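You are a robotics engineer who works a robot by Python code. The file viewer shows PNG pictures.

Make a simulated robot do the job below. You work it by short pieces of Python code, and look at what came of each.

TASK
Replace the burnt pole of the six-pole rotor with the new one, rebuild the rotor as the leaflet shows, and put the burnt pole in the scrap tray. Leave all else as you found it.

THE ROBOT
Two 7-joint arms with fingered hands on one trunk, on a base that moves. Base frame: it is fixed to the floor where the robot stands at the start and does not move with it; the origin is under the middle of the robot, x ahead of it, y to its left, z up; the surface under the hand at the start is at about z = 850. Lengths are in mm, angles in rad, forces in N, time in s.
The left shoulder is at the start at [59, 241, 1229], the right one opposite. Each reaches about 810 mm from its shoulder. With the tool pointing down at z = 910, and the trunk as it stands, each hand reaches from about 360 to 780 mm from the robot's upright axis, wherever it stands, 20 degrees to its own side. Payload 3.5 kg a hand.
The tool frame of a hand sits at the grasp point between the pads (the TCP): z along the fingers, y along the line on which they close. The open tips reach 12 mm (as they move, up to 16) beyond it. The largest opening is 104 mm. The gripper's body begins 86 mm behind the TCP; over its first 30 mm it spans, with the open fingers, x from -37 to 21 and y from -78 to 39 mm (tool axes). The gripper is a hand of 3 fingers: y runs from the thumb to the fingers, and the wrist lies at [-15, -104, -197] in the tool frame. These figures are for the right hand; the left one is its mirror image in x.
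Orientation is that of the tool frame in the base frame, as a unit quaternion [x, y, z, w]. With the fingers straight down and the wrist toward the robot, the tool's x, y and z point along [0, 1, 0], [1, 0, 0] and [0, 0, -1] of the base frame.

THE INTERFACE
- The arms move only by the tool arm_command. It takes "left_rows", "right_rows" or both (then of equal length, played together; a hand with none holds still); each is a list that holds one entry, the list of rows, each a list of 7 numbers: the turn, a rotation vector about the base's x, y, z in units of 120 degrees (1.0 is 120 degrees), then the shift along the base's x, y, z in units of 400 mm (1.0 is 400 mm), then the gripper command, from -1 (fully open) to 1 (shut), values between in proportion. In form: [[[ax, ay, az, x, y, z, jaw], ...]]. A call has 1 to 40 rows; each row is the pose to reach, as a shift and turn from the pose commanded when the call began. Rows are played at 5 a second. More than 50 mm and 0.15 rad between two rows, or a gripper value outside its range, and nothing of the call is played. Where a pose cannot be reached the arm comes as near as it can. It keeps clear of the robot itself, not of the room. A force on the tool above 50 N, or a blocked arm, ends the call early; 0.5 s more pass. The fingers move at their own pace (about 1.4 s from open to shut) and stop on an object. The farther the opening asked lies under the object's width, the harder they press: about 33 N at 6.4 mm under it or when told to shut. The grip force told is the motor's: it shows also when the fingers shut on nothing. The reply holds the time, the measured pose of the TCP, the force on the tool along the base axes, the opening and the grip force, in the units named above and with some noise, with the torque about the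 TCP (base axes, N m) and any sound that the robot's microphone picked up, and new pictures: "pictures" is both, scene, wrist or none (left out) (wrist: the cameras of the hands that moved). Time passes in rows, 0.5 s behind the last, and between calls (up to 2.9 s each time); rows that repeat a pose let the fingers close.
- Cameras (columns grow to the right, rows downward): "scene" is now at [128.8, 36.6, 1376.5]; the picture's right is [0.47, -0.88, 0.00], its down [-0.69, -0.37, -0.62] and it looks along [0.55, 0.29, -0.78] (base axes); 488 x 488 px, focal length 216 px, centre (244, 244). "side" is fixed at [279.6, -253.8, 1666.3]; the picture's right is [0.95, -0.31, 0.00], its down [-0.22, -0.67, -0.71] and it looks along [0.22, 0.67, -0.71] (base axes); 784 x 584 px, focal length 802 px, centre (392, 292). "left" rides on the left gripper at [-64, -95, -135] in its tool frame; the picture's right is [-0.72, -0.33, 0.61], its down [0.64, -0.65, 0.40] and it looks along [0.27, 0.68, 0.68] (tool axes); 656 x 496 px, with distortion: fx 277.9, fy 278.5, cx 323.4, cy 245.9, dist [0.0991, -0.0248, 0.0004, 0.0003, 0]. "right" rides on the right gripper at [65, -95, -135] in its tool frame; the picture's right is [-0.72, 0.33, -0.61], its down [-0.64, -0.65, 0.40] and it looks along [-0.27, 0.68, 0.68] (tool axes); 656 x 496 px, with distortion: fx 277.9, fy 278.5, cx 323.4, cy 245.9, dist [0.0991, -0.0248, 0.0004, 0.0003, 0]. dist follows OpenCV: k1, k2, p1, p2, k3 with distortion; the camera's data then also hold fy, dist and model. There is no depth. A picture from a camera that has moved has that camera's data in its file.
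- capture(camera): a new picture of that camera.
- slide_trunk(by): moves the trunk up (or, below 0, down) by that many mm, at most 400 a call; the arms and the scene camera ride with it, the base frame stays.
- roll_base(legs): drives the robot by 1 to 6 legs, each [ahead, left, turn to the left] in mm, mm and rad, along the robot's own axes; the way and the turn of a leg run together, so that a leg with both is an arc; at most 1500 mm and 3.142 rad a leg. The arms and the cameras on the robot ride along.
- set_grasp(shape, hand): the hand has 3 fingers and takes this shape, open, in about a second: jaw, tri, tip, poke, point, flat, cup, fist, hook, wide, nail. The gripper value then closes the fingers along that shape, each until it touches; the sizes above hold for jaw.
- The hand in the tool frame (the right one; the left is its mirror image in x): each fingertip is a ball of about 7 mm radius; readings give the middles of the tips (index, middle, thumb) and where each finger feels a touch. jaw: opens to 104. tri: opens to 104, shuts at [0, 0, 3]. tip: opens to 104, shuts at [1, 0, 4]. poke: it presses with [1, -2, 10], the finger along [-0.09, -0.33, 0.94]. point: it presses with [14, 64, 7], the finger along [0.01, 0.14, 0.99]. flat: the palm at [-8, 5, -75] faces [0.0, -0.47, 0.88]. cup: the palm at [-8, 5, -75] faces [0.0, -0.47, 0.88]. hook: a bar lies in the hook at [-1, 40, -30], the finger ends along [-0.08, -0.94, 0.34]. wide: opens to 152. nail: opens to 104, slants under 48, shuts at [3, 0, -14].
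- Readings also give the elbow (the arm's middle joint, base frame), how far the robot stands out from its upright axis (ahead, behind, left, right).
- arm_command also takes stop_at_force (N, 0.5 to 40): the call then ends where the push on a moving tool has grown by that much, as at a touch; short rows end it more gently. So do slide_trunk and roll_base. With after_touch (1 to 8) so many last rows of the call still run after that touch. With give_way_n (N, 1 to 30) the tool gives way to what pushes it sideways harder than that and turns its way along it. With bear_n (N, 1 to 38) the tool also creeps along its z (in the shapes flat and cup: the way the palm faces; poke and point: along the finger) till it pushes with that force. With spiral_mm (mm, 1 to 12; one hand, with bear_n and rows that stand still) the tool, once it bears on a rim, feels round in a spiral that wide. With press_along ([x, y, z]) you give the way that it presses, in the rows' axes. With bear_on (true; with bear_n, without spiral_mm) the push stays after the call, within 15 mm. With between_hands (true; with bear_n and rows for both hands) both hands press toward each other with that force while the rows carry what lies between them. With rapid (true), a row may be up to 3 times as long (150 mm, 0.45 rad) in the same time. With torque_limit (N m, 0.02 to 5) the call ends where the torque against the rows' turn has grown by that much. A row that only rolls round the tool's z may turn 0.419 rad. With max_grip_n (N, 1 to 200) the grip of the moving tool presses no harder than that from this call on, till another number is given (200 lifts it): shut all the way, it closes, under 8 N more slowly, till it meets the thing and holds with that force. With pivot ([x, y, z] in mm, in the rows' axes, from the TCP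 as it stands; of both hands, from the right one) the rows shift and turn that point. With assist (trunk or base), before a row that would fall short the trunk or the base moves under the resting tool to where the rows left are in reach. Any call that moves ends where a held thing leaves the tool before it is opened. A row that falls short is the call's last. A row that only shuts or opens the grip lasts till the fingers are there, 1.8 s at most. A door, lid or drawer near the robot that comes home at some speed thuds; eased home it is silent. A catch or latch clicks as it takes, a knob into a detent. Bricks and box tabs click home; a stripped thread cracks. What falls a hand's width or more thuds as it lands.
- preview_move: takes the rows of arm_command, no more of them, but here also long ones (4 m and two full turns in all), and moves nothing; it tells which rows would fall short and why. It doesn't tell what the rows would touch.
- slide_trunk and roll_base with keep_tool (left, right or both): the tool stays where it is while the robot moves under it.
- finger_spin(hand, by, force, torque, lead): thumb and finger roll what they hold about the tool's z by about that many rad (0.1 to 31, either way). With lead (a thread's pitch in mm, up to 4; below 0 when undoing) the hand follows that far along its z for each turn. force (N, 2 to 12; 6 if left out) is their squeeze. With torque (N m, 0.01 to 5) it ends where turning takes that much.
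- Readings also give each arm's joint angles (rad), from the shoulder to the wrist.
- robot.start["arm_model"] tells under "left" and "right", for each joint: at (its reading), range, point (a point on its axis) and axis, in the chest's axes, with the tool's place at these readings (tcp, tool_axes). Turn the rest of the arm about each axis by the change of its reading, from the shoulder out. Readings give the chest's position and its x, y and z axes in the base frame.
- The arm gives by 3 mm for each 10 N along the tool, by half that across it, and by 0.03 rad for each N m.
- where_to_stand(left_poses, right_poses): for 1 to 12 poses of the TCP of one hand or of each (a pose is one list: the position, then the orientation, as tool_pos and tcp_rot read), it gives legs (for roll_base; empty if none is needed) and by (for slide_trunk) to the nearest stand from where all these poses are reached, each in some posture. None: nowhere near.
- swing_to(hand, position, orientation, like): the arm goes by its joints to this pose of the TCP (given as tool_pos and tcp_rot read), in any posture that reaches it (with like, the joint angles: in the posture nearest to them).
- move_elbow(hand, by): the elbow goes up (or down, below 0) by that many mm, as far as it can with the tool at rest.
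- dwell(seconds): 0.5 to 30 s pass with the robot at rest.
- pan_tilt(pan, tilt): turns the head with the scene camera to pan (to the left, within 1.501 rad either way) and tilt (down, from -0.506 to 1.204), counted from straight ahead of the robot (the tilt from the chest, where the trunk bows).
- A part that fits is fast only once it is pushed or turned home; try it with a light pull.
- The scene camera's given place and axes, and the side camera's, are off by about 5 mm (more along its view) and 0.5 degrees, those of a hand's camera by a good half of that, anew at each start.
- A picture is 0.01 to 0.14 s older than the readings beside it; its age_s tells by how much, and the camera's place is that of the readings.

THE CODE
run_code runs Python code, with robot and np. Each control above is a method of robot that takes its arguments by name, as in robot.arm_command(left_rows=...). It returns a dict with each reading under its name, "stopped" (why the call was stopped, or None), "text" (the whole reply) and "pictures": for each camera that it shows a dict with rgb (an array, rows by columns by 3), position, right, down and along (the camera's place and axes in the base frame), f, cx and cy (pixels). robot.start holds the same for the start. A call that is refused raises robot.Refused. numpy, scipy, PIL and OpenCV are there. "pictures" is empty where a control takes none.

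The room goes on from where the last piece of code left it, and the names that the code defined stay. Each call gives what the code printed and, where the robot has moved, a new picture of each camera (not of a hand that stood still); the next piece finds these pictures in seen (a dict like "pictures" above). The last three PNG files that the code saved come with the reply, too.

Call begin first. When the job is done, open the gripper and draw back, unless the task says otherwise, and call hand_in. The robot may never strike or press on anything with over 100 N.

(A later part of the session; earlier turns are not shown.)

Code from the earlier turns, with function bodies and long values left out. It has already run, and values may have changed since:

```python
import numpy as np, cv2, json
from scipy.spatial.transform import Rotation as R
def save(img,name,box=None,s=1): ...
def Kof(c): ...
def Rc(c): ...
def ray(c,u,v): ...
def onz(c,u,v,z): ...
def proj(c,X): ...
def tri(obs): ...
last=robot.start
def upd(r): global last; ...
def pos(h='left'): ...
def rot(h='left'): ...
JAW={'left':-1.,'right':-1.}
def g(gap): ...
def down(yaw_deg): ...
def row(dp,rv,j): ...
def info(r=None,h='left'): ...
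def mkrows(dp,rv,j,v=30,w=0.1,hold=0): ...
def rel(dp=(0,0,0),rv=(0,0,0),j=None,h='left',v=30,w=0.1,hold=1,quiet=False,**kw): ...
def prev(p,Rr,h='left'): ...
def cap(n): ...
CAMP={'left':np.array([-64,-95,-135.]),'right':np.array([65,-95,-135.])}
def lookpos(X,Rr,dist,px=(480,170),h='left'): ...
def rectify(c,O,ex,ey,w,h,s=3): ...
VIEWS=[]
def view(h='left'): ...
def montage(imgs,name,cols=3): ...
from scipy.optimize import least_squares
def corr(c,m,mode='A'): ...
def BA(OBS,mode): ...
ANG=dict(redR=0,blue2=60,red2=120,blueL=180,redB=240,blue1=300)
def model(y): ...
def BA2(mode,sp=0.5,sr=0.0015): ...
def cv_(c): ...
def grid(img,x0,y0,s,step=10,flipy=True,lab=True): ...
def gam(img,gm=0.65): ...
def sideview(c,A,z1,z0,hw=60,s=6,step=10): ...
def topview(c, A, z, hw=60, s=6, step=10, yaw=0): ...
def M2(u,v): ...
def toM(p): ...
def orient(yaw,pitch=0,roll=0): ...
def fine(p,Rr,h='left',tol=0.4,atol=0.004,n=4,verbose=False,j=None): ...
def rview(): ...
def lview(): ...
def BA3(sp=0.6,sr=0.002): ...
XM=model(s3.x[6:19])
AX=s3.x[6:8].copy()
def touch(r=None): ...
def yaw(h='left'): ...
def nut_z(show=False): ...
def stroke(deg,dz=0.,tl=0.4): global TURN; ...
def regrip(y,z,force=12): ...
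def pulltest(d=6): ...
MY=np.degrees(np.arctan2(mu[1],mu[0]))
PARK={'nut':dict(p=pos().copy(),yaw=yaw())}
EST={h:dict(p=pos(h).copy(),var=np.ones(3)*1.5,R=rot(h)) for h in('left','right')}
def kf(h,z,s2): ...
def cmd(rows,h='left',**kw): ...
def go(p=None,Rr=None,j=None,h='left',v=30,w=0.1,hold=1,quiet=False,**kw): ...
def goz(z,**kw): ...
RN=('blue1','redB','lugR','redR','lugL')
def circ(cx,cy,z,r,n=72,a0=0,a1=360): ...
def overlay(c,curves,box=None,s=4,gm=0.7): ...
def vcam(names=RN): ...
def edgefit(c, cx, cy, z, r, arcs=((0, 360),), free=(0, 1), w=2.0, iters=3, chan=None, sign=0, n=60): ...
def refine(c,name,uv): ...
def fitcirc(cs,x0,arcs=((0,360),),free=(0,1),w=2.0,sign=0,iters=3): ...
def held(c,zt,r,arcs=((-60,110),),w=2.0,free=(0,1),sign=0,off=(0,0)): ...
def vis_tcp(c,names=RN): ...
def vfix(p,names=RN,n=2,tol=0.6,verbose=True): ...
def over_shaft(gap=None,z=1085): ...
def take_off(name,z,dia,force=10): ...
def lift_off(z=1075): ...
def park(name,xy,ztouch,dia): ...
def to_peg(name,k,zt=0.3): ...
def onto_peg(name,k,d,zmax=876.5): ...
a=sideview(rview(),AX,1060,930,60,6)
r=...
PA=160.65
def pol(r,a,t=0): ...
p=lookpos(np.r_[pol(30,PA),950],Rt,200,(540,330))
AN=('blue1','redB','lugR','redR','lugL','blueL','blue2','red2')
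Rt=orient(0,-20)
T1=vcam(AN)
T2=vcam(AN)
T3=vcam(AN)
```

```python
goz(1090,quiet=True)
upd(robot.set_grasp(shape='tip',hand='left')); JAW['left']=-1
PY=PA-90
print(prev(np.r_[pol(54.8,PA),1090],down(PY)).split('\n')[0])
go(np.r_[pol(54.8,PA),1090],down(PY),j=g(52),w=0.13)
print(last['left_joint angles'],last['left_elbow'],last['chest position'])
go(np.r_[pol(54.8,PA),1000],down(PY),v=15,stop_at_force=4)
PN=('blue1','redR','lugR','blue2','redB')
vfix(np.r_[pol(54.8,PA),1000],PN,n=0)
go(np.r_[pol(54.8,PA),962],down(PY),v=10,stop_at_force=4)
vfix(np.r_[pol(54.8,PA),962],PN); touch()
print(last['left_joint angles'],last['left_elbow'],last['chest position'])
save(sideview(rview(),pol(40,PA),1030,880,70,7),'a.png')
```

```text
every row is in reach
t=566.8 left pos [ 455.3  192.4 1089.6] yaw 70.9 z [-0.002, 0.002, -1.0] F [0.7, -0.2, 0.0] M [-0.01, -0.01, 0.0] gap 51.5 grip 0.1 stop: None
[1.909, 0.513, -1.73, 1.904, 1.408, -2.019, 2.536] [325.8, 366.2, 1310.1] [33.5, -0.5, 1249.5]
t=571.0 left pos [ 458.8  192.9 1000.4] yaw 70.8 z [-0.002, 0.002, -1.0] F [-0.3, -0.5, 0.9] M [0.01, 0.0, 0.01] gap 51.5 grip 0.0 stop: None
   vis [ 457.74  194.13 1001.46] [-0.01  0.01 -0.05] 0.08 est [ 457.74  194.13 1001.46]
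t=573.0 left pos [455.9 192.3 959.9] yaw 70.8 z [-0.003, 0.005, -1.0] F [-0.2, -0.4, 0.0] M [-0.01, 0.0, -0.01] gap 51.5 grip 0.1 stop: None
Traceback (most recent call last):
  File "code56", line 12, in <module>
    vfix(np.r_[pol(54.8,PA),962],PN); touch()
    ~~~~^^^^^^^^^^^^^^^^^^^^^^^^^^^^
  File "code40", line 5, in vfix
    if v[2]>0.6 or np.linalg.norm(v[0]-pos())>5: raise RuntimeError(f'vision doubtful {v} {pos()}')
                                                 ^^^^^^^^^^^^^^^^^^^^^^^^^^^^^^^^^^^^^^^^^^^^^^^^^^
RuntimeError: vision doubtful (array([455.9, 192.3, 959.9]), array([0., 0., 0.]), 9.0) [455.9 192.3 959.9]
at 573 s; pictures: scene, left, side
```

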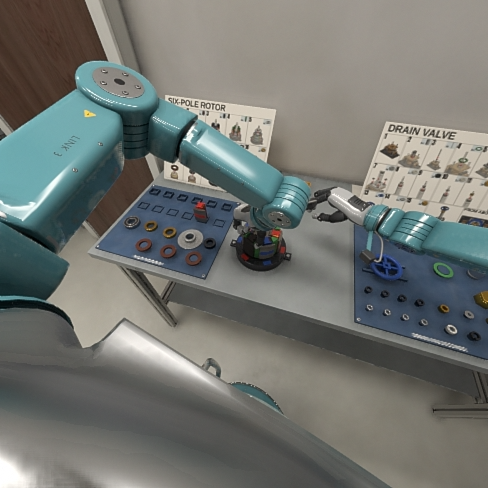

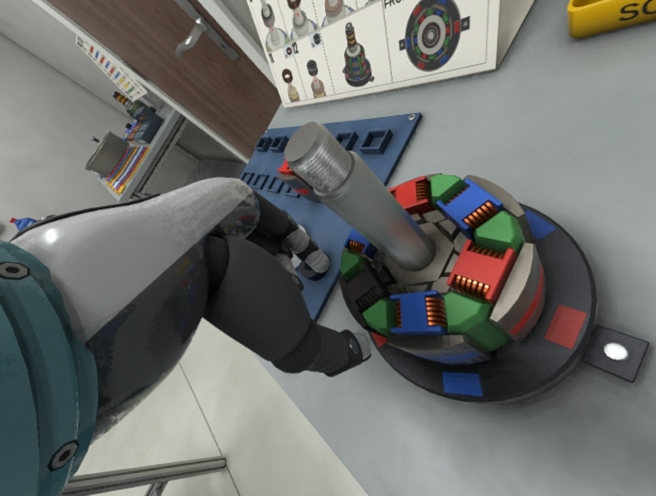

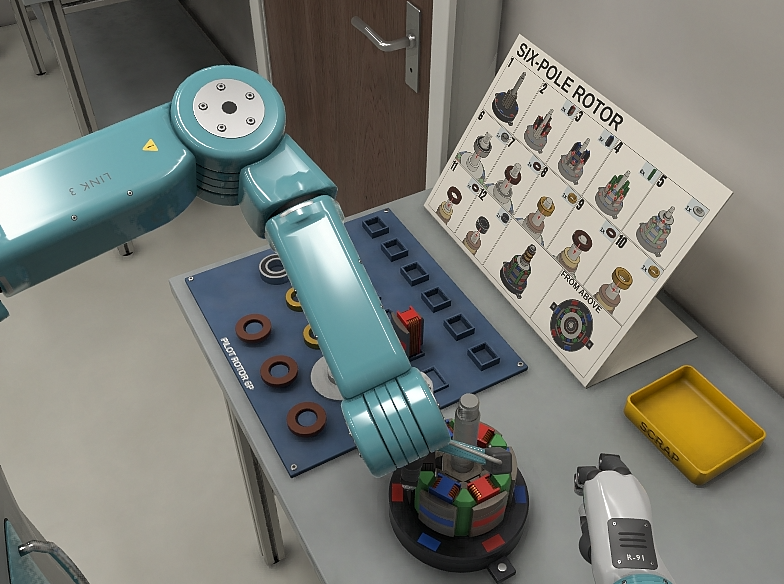

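```python
print(last['left_joint angles'],last['left_elbow'],last['chest position'])
MK=(5.8,9.7)
def mark_quad(n):
    a=PA+ANG[n]-240; rm=67.78
    return np.array([np.r_[pol(rm+dr*MK[0],a,dt*MK[1]),881.72] for dr,dt in((-1,-1),(1,-1),(1,1),(-1,1))])
def polyc(P):
    x,y=P.T; xn,yn=np.roll(x,-1),np.roll(y,-1); cr=x*yn-xn*y; return np.array([((x+xn)*cr).sum(),((y+yn)*cr).sum()])/(3*cr.sum())
def vis_tcp(c,names=RN,verbose=False):
    ob={}
    for n in names:
        q=(XM[n]-c['position'])@Rc(c)
        if q[2]<30 or np.hypot(q[0],q[1])/q[2]>1.35: continue
        uv=proj(c,XM[n])[0]; mg=30 if n[0] in 'rb' else 12
        if not(mg<uv[0]<656-mg and mg<uv[1]<496-mg): continue
        try: p=refine(c,n,uv+.5)[0]
        except Exception: continue
        if n[0] in 'rb': p=p-(polyc(proj(c,mark_quad(n)))-uv)*0.6
        if np.linalg.norm(p-uv)<8: ob[n]=p
    while True:
        if len(ob)<3: return c['tp'],np.zeros(3),9.
        def res(x):
            d=dict(c); Q=R.from_rotvec(x[3:]); d['position']=c['tp']+x[:3]+Q.apply(c['position']-c['tp']); d['right'],d['down'],d['along']=(Q.as_matrix()@Rc(c)).T
            return np.concatenate([proj(d,XM[n])[0]-p for n,p in ob.items()]+[x[3:]/0.003*0.3,x[:3]/2.5*0.3])
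        s=least_squares(res,np.zeros(6),x_scale=[1,1,1,.003,.003,.003]); e=np.linalg.norm(s.fun[:-6].reshape(-1,2),axis=1)
        if verbose: print(list(ob),e)
        if e.max()<0.9: break
        ob.pop(list(ob)[e.argmax()])
    return c['tp']+s.x[:3],np.degrees(s.x[3:]),float(np.sqrt(2*s.cost/len(ob)/2))
PN=('blue1','redR','lugR','mFR')
print(vis_tcp(lview(),PN,True))
c=vcam(PN)
def seg(a,b,n=10): return np.linspace(a,b,n)
def pbox(r0,r1,t,z,a=None):
    a=PA if a is None else a
    P=[np.r_[pol(r,a,tt),z] for r,tt in((r0,-t),(r1,-t),(r1,t),(r0,t),(r0,-t))]
    return np.vstack([seg(P[i],P[i+1]) for i in range(4)])
save(overlay(c,[circ(*AX,1048.3,8.5,30),circ(*AX,1028,12.3,30),pbox(28,49,13.3,950),pbox(28,49,13.3,950,PA+60),pbox(28,49,13.3,950,PA+120),pbox(28,49,13.3,950,PA+180),pbox(50,54.3,21,942)]+[mark_quad(n) for n in('blue1','redR')],box=(260,100,620,420),s=4),'b.png')
save(sideview(rview(),pol(40,PA),1030,880,70,7),'a.png')
```

```text
[1.796, 0.426, -2.054, 1.861, 1.274, -1.709, 2.686] [338.5, 342.8, 1279.7] [34.7, 1.2, 1252.9]
['blue1', 'redR', 'lugR', 'mFR'] [0.03 0.19 0.13 0.07]
(array([455.08, 193.03, 961.64]), array([ 0.03, -0.07, -0.04]), 0.13347493171394478)
at 573 s; pictures: b.png, a.png
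```

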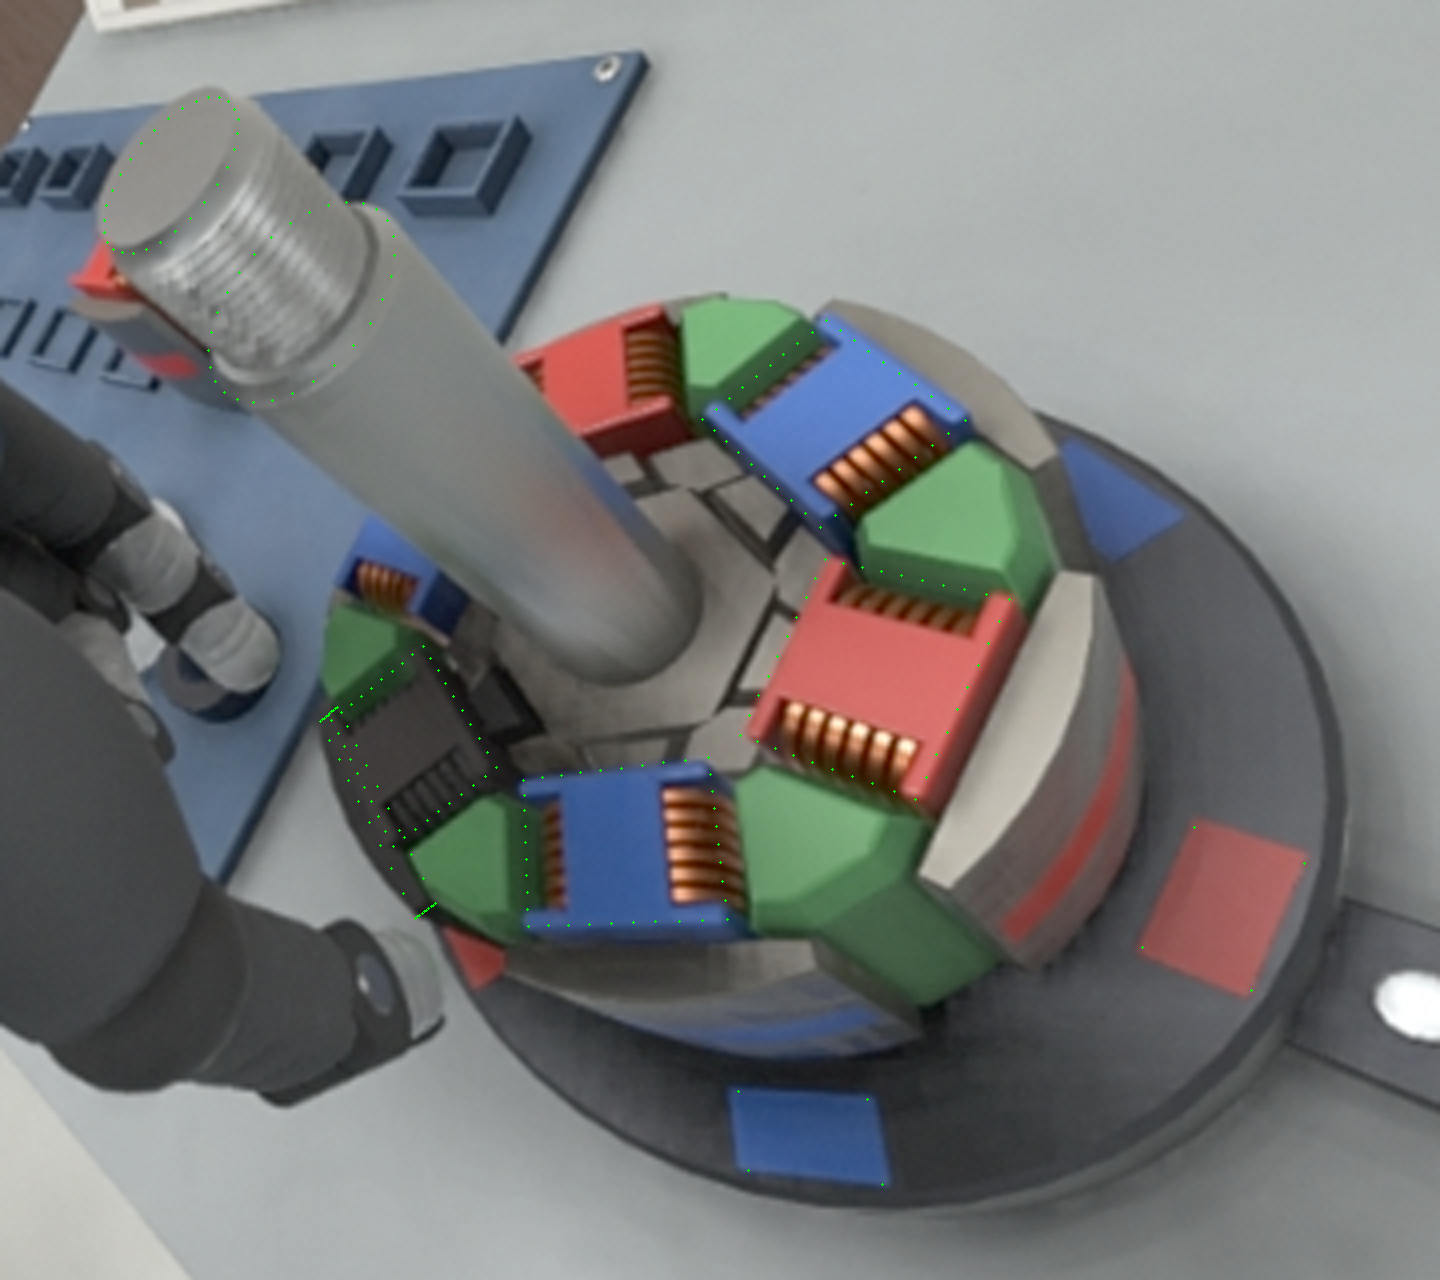

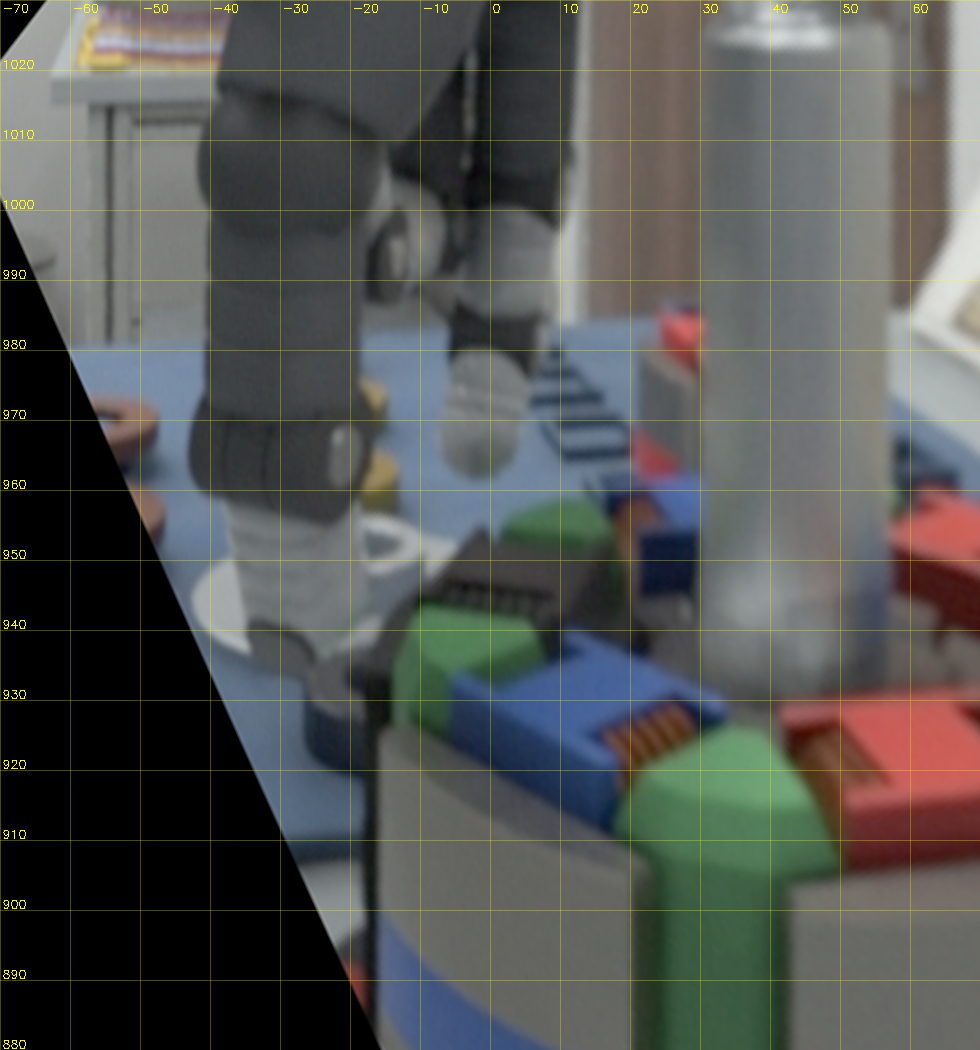

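```python
def rt(p):
    a=np.radians(PA); d=np.array(p[:2])-AX; return np.array([d@[np.cos(a),np.sin(a)],d@[-np.sin(a),np.cos(a)],p[2]])
vfix(np.r_[pol(55.2,PA),962],PN,n=0)
r=go(np.r_[pol(55.2,PA),944],down(PY),v=3,stop_at_force=2)
assert not r['stopped']
v=vfix(np.r_[pol(55.2,PA),944],PN,n=0); print(rt(v))
r=go(np.r_[pol(54.9,PA),938],down(PY),v=1.5,stop_at_force=2)
assert not r['stopped']
v=vfix(np.r_[pol(54.9,PA),938],PN,tol=0.5); print(rt(v)); touch()
a=overlay(vcam(PN),[pbox(28,49,13.3,950),pbox(50,54.3,21,942)],box=(270,220,430,390),s=5)
montage([a,sideview(rview(),pol(40,PA),1000,880,55,7)],'a.png',2)
```

```text
vis [455.08 193.04 961.62] [ 0.03 -0.06 -0.04] 0.13 est [455.08 193.04 961.62]
t=574.5 left pos [458.3 192.6 943. ] yaw 70.7 z [0.001, -0.004, -1.0] F [-0.5, 0.2, 0.0] M [0.0, -0.01, 0.01] gap 51.5 grip 0.0 stop: None
   vis [456.69 193.81 944.55] [ 0.12 -0.14 -0.04] 0.2 est [456.69 193.81 944.55]
[ 54.72  -0.39 944.55]
t=576.0 left pos [456.5 191.5 935.8] yaw 70.7 z [0.001, -0.004, -1.0] F [0.6, -0.4, -1.0] M [0.01, 0.01, 0.01] gap 51.5 grip 0.1 stop: None
   vis [457.74 194.08 938.65] [ 0.09 -0.1   0.1 ] 0.17 est [457.15 193.27 937.81]
[ 53.83  -0.99 938.65]
   tips [[-0.4, 33.1, 4.4], [8.7, -3.6, -46.9], [-0.9, -33.3, 2.7]] touch None meanF None []
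at 577 s; pictures: scene, left, side, a.png
```

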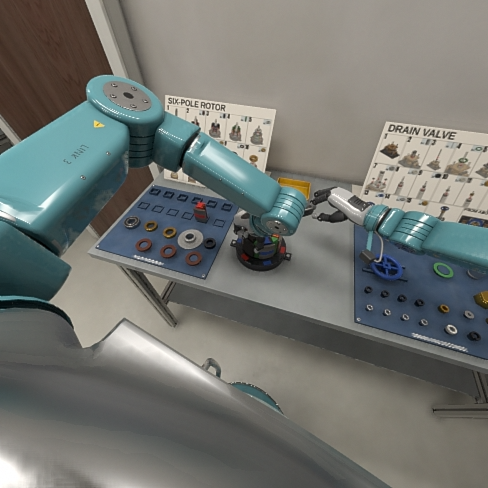

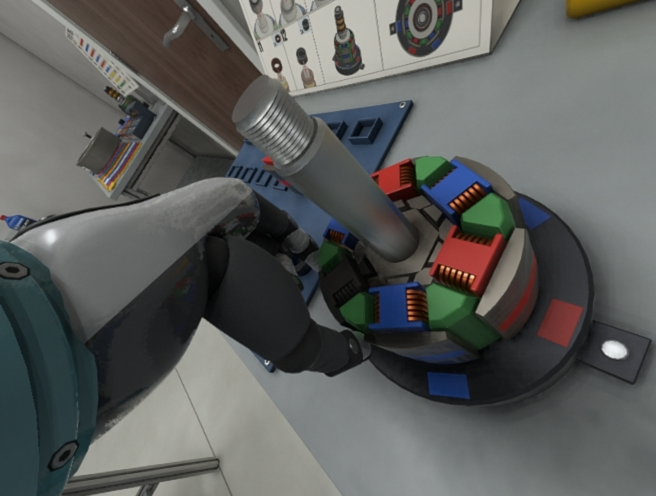

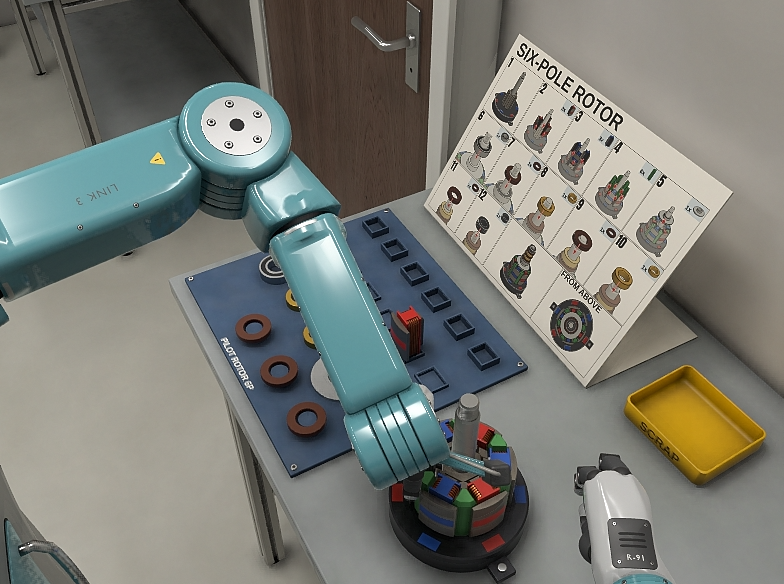

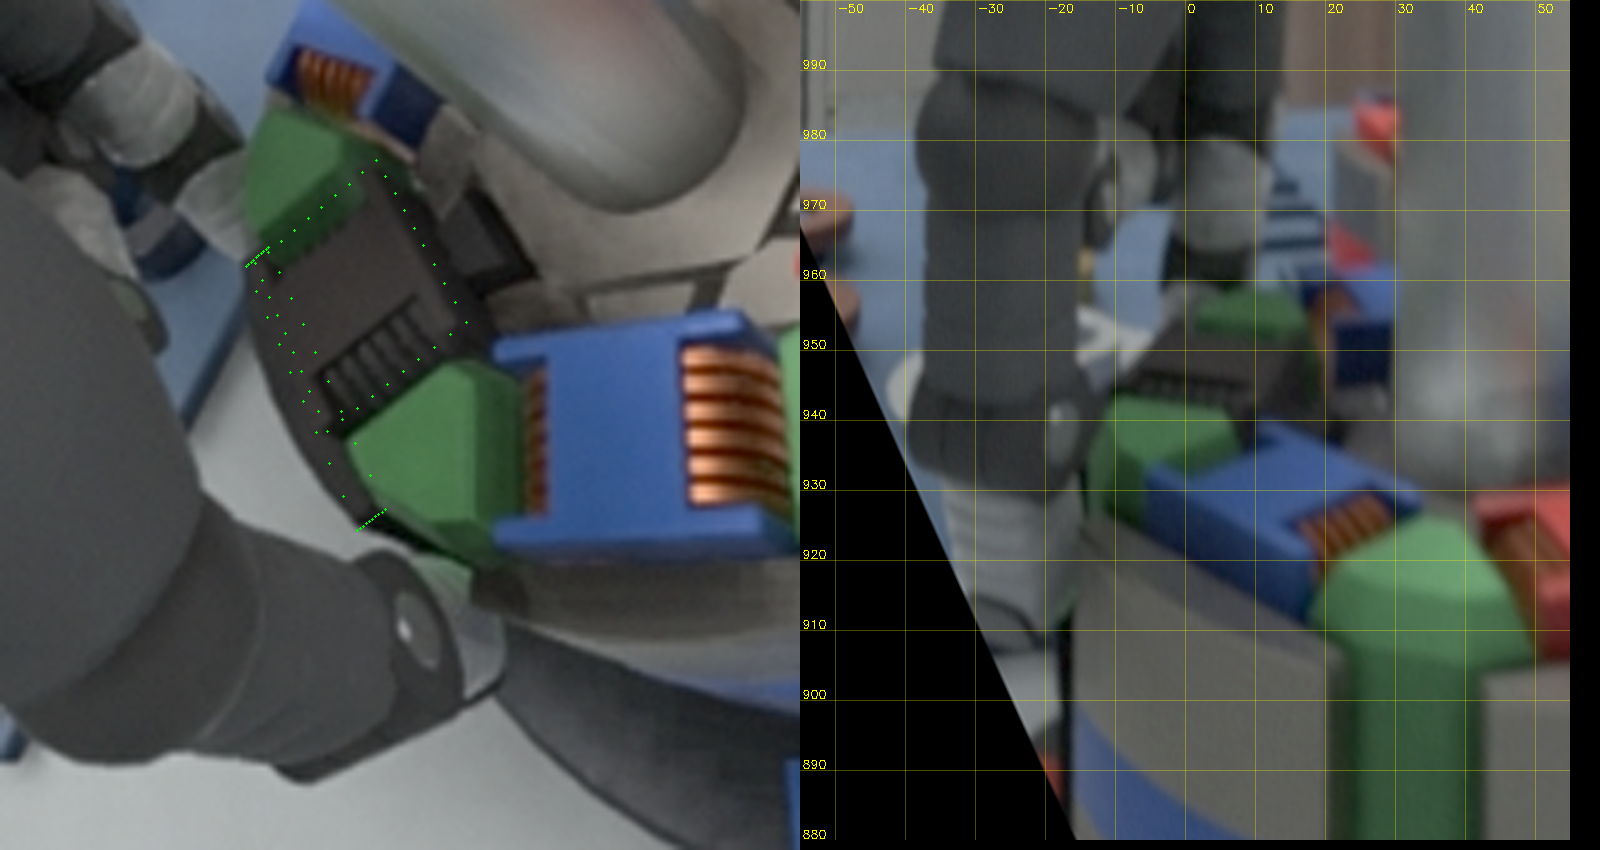

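```python
def touches():
    c=vcam(PN); T=R.from_quat(c['tq'])
    print('   tcp',rt(c['tp']),'tips',[rt(c['tp']+T.apply(q)).round(1).tolist() for q in last['left_fingertips']],'touch',[None if q is None else rt(c['tp']+T.apply(q)).round(1).tolist() for q in (last.get('left_touch') or [])]); return c
rel(np.r_[pol(55,PA,0.3)-pol(53.8,PA,-1),0],quiet=True); touches()
r=rel(j=g(26),hold=6,max_grip_n=8); touch(); c=touches()
a=overlay(c,[pbox(28,49,13.3,950),pbox(50,54.3,21,942)],box=(270,220,430,390),s=5)
montage([a,sideview(rview(),pol(40,PA),1000,880,55,7)],'a.png',2)
```

```text
tcp [ 55.76   1.41 937.64] tips [[55.4, -31.7, 933.2], [64.7, 4.9, 984.5], [54.8, 34.7, 935.0]] touch []
t=579.4 left pos [455.3 193.  935.9] yaw 70.7 z [0.001, -0.004, -1.0] F [-1.7, 0.6, -0.6] M [-0.01, -0.01, 0.05] gap 35.8 grip 3.6 stop: None
   tips [[-0.5, 22.7, 3.4], [9.3, -2.6, -54.6], [0.5, -24.6, 2.5]] touch [[-1.6, 22.6, 3.3], None, [-1.8, -19.2, 1.6]] meanF [-1.13, 0.15, -0.05] []
   tcp [ 56.26   1.45 937.33] tips [[55.8, -21.2, 933.9], [65.8, 4.0, 991.9], [56.7, 26.1, 934.9]] touch [[54.7, -21.1, 934.0], None, [54.4, 20.6, 935.8]]
at 579 s; pictures: scene, left, side, a.png
```

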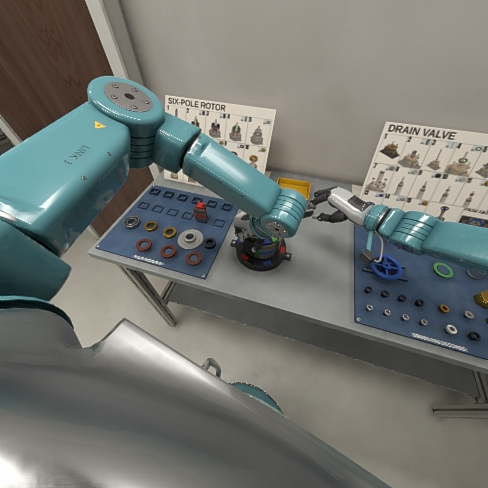

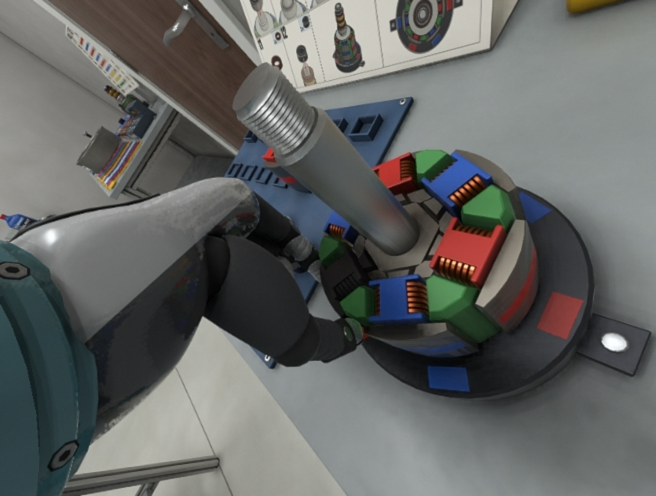

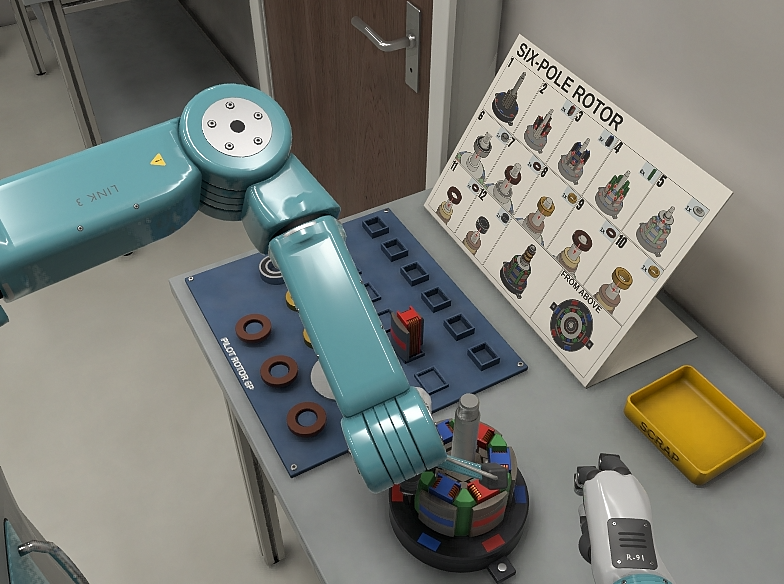

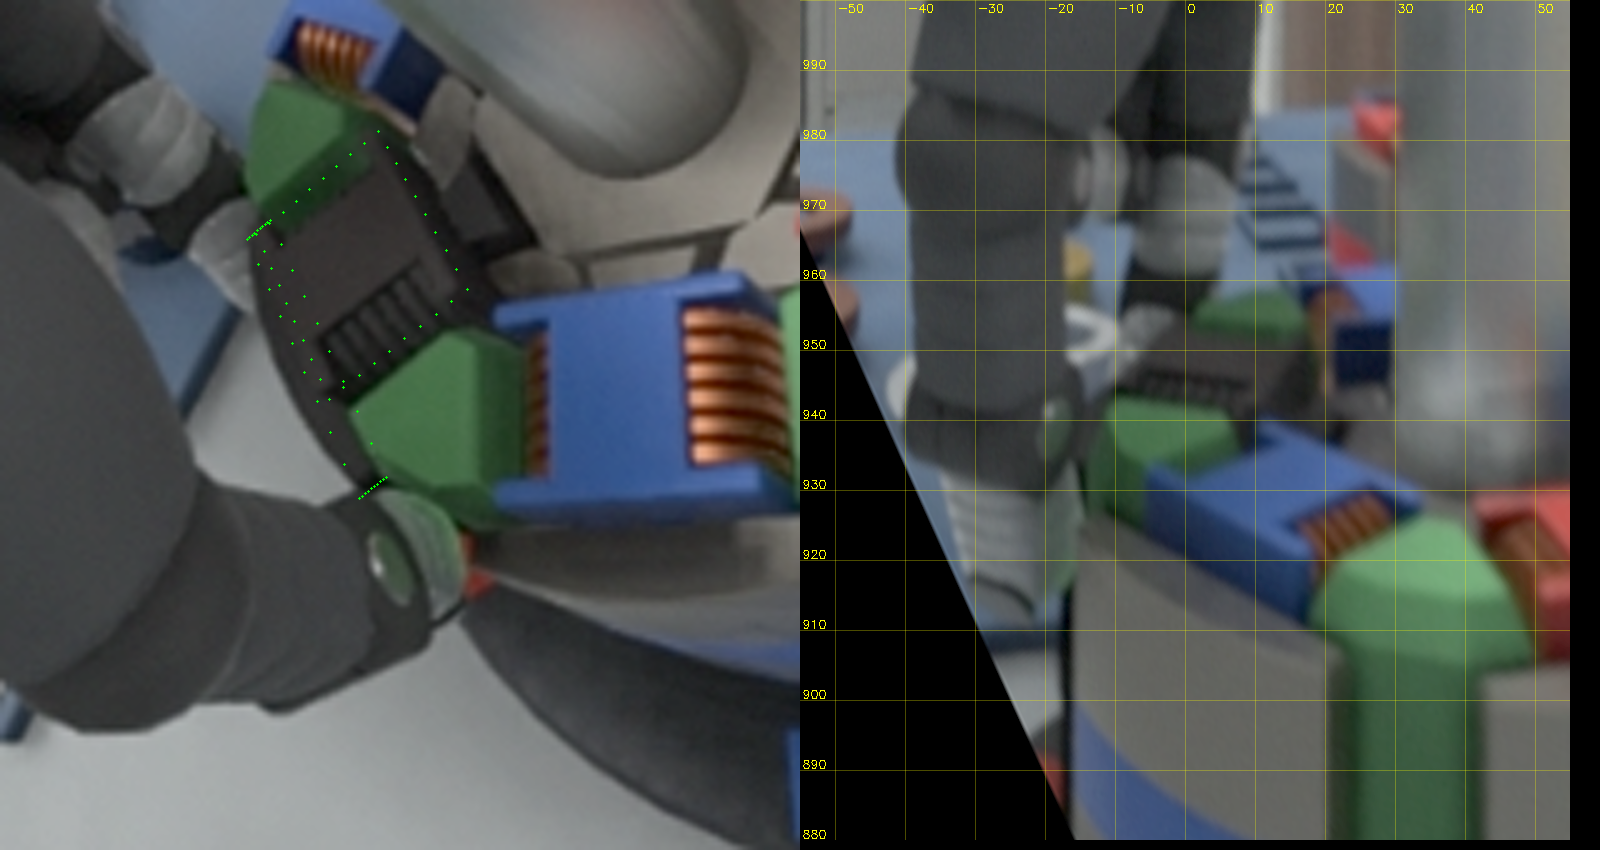

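```python
def vplace(p,names,tol=(0.45,0.7,1.2),n=7,via=(0,0,3),verbose=True,frame=None):
    a=np.radians(PA if frame is None else frame); B=np.array([[np.cos(a),np.sin(a),0],[-np.sin(a),np.cos(a),0],[0,0,1]])
    for k in range(n+1):
        v=vis_tcp(lview(),names); e=np.array(p)-v[0]
        if v[2]>0.6 or np.linalg.norm(v[0]-pos())>5: raise RuntimeError(f'vision doubtful {v} {pos()}')
        if verbose: print('    e',B@e)
        if (np.abs(B@e)<np.array(tol)).all() or k==n: break
        d=e*(0.8 if k==0 else 0.6); j=JAW['left']
        cmd([row(d+np.array(via),(0,0,0),j),row(d+np.array(via),(0,0,0),j),row(d,(0,0,0),j),row(d,(0,0,0),j)])
    EST['left']['p']=v[0].copy(); EST['left']['var']=np.ones(3)*0.3
    return v[0]
rel(j=g(50),hold=3,quiet=True)
vplace(np.r_[pol(54.4,PA,0),937.5],PN)
r=rel(j=g(22),hold=6,max_grip_n=12); touch(); c=touches()
a=overlay(c,[pbox(28,49,13.3,950),pbox(50,54.3,21,942)],box=(270,220,430,390),s=5)
montage([a,sideview(rview(),pol(40,PA),1000,880,55,7)],'a.png',2)
```

```text
e [-1.26 -1.32 -0.26]
    e [0.44 0.95 0.  ]
    e [-0.38  0.   -0.86]
t=585.2 left pos [453.  192.  936.5] yaw 70.9 z [-0.004, -0.001, -1.0] F [-6.8, 0.8, 2.2] M [0.0, 0.02, 0.16] gap 30.2 grip 12.2 stop: None
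   tips [[-0.1, 20.7, 2.6], [9.1, -3.1, -57.6], [-0.1, -21.7, 2.0]] touch [[-2.6, 18.9, 3.1], None, [-2.1, -18.6, 2.3]] meanF [-3.81, 0.48, 0.33] []
   tcp [ 57.71   1.16 937.84] tips [[57.7, -19.5, 935.2], [66.7, 4.3, 995.5], [57.6, 22.9, 935.8]] touch [[55.2, -17.8, 934.7], None, [55.6, 19.8, 935.5]]
at 585 s; pictures: scene, left, side, a.png
```

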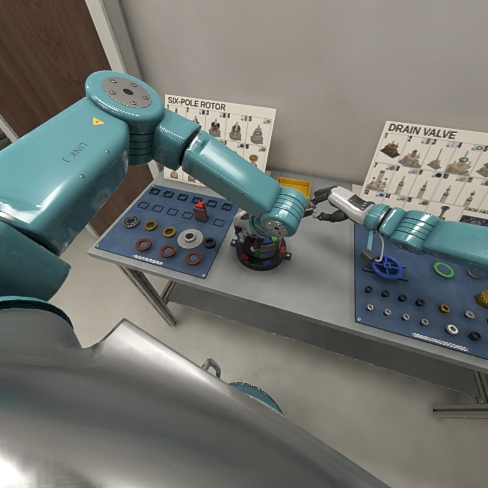

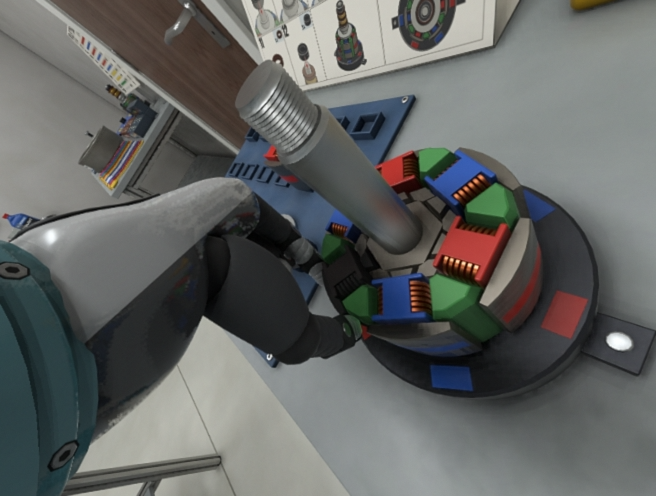

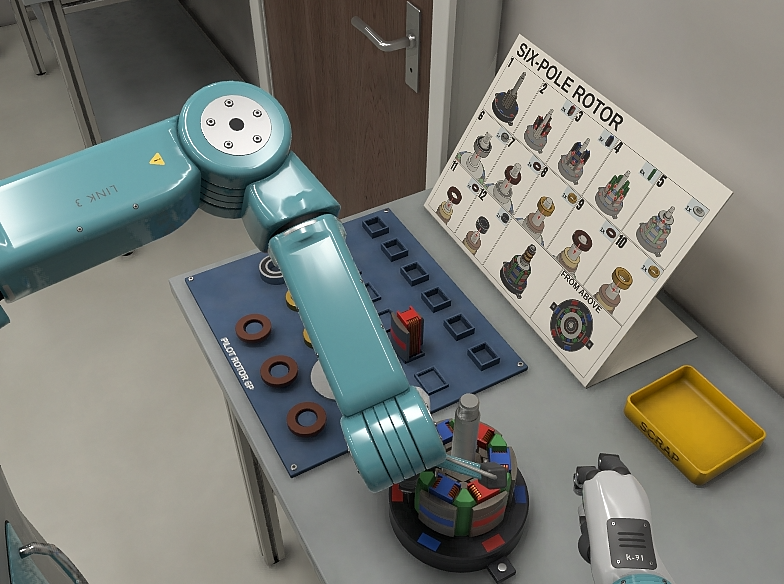

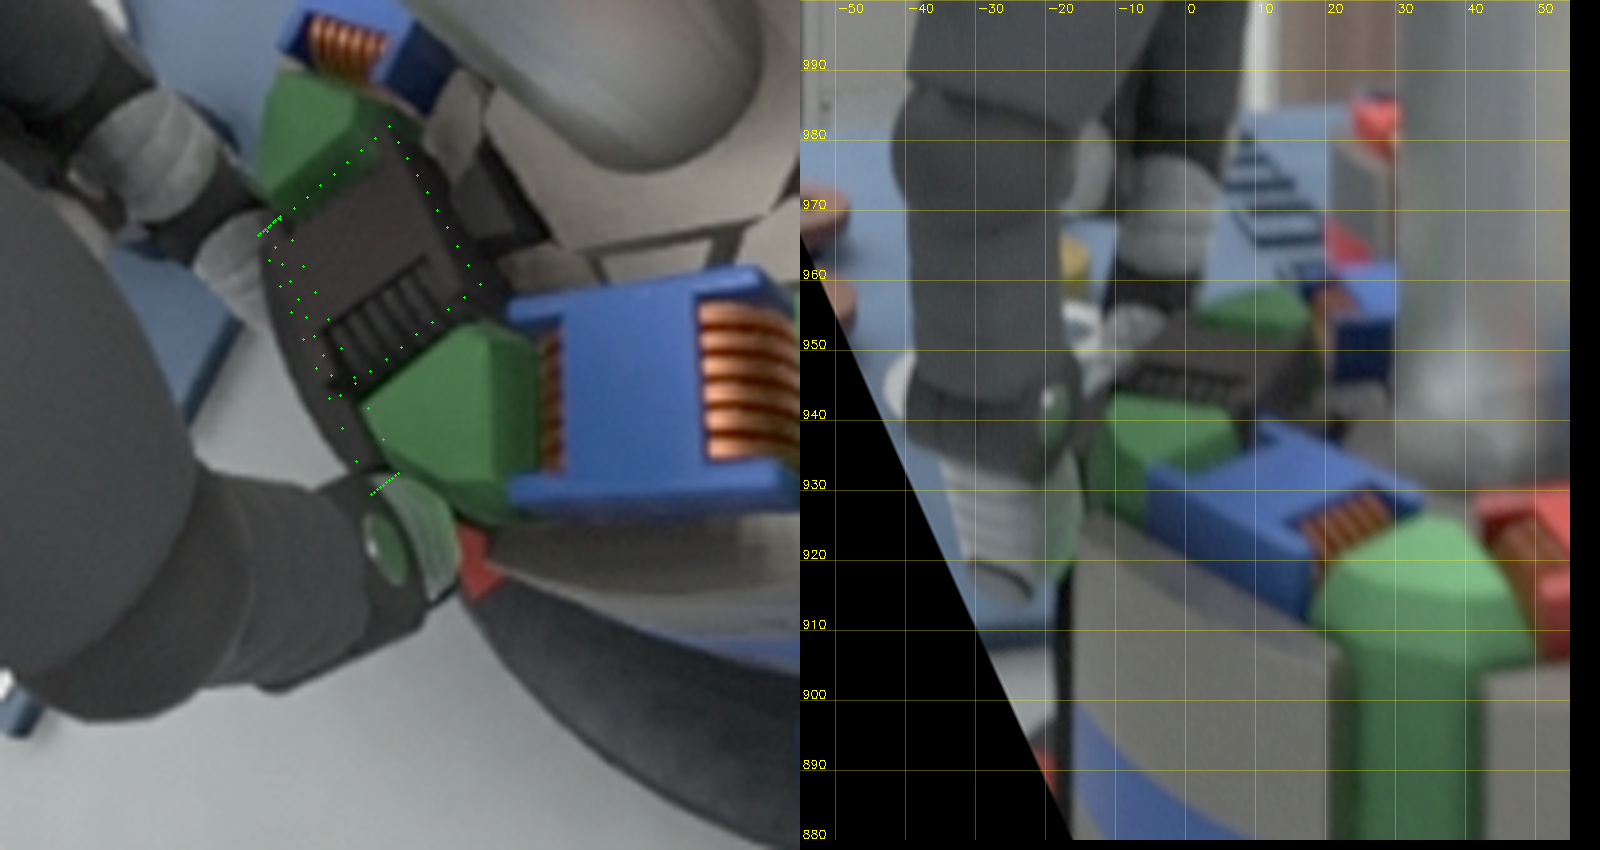

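```python
def polepic(c,dz=0):
    a=overlay(c,[pbox(28,49,13.3,950+dz),pbox(50,54.3,21,942+dz)],box=(260,210,440,400),s=4.5)
    return [a,sideview(rview(),pol(40,PA),1010,890,55,7)]
r=upd(robot.dwell(seconds=1)); print(r['left_mean force'],r['left_grip_force'],r['left_finger_gap'])
r=rel((0,0,12),v=1.0,hold=3,stop_at_force=10); touch(); c=touches()
montage(polepic(c,rt(c['tp'])[2]-937.8),'a.png',2)
```

```text
[-8.12, 2.7, 0.7] 11.7 24.1
t=589.4 left pos [452.7 194.3 946.4] yaw 70.7 z [-0.001, -0.006, -1.0] F [-4.9, 2.1, -2.6] M [-0.02, 0.04, 0.06] gap 19.9 grip 0.1 stop: None
   tips [[0.0, 18.9, 4.5], [9.2, -4.1, -49.2], [2.7, -19.0, 2.6]] touch [[-2.9, 18.7, 3.8], None, [-3.8, -16.6, 4.8]] meanF [-5.97, 2.7, -2.71] []
   tcp [ 58.76  -0.28 947.11] tips [[58.8, -19.2, 942.5], [68.0, 3.6, 996.3], [61.4, 18.7, 944.6]] touch [[55.9, -19.0, 943.2], None, [54.9, 16.3, 942.4]]
at 589 s; pictures: scene, left, side, a.png
```

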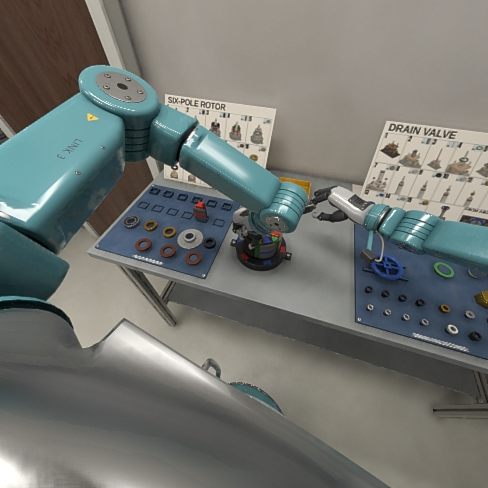

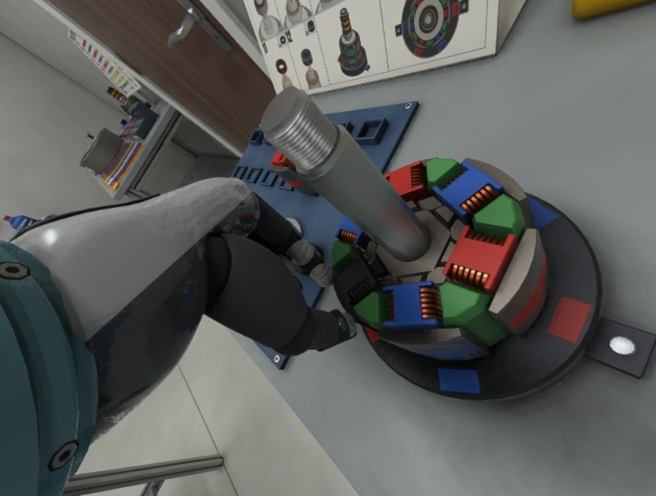

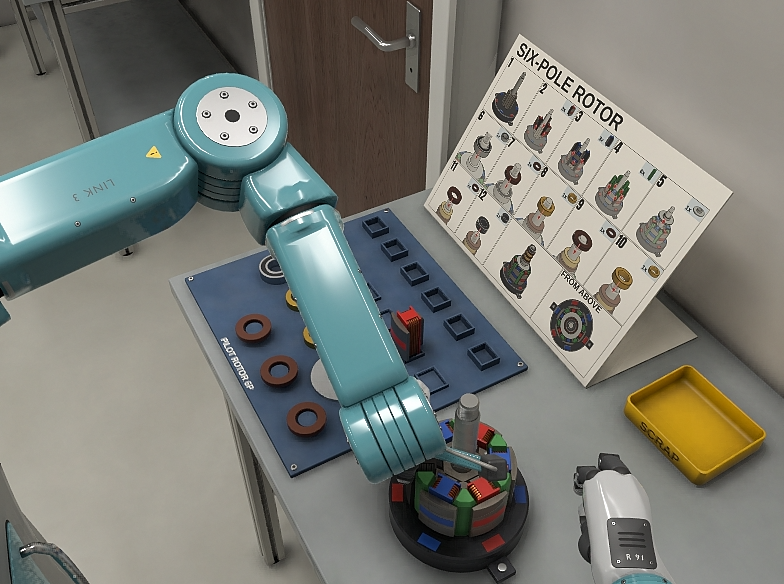

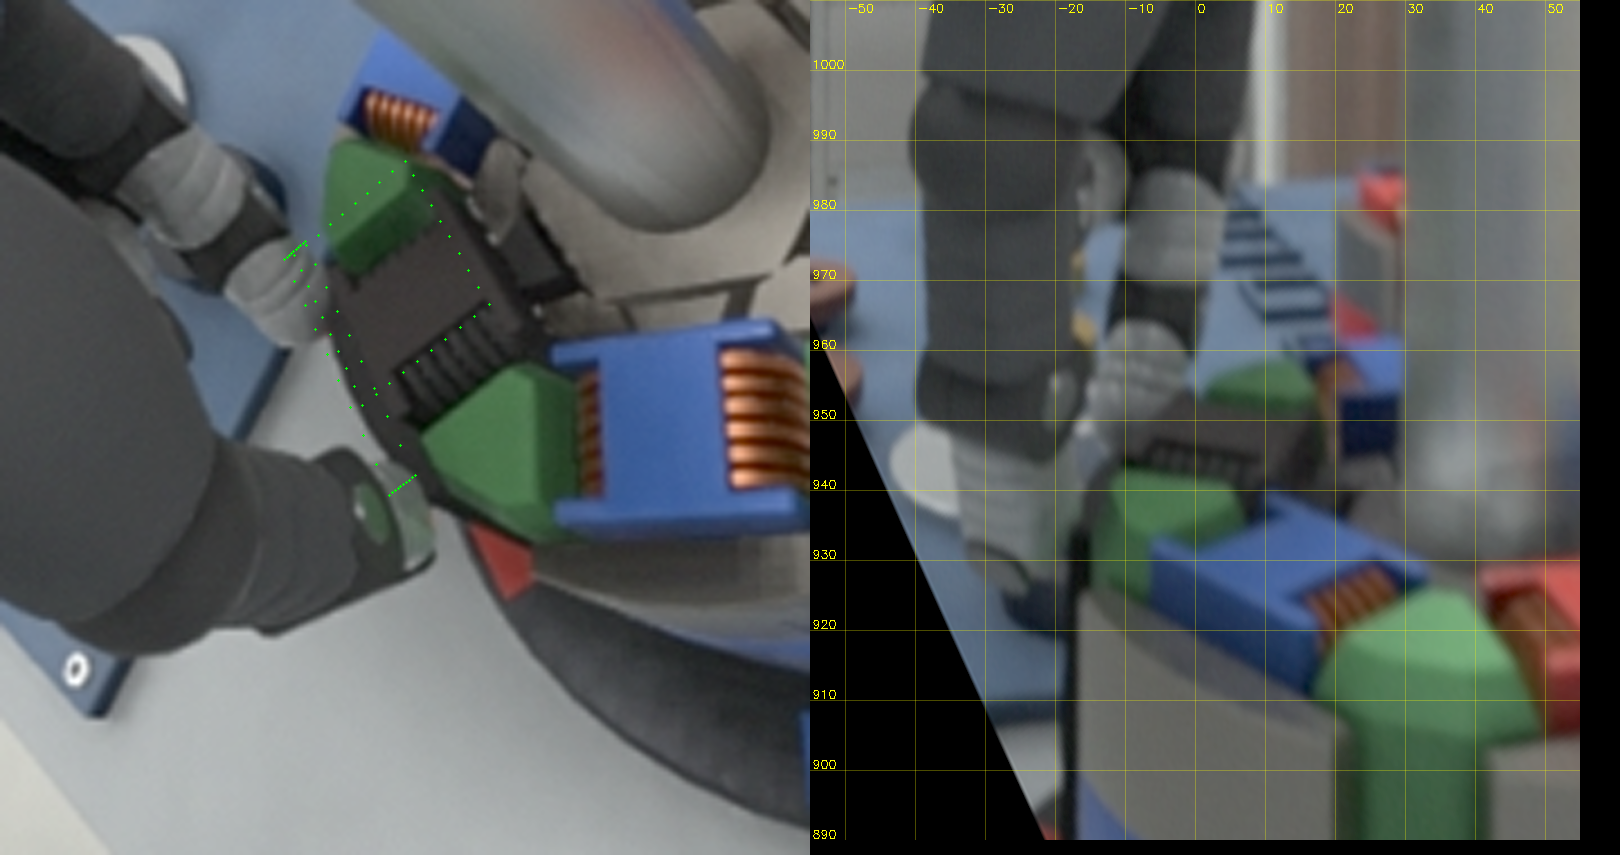

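```python
er=np.r_[pol(1,PA)-AX,0]; et=np.r_[pol(0,PA,1)-AX,0]
rel(er*12,v=4,quiet=True); rel(j=g(50),hold=2,quiet=True); rel(er*15+[0,0,60],v=15)
ims=[]
for c in (cv_(VIEWS[13]),cv_(VIEWS[14])):
    c=dict(c); c['tp']=c['tp']; p,rv,e=vis_tcp(c,('redB','blueL','lugL','mFR')); print(p-c['tp'],e)
    c['position']=c['position']+p-c['tp']
    ims.append(grid(gam(rectify(c,np.r_[pol(57.5,PA,-45),955],et,[0,0,-1.],90,95,8),0.5),-45,955,8,5))
montage(ims,'a.png',2)
c=PARK['w1']['c']; save(gam(c['rgb']),'b.png',(300,0,450,130),7)
c=PARK['r1']['c']; save(gam(c['rgb']),'c.png',(330,0,560,150),5)
```

```text
t=593.5 left pos [ 432.8  200.  1009.1] yaw 70.8 z [0.003, -0.007, -1.0] F [-1.3, -0.8, 0.2] M [0.01, -0.01, 0.01] gap 48.9 grip 0.1 stop: None
[ 1.11 -0.36  0.1 ] 0.325203522225743
[-0.79 -0.85 -1.27] 0.31319333481734696
at 593 s; pictures: scene, left, side, a.png, b.png, c.png
```

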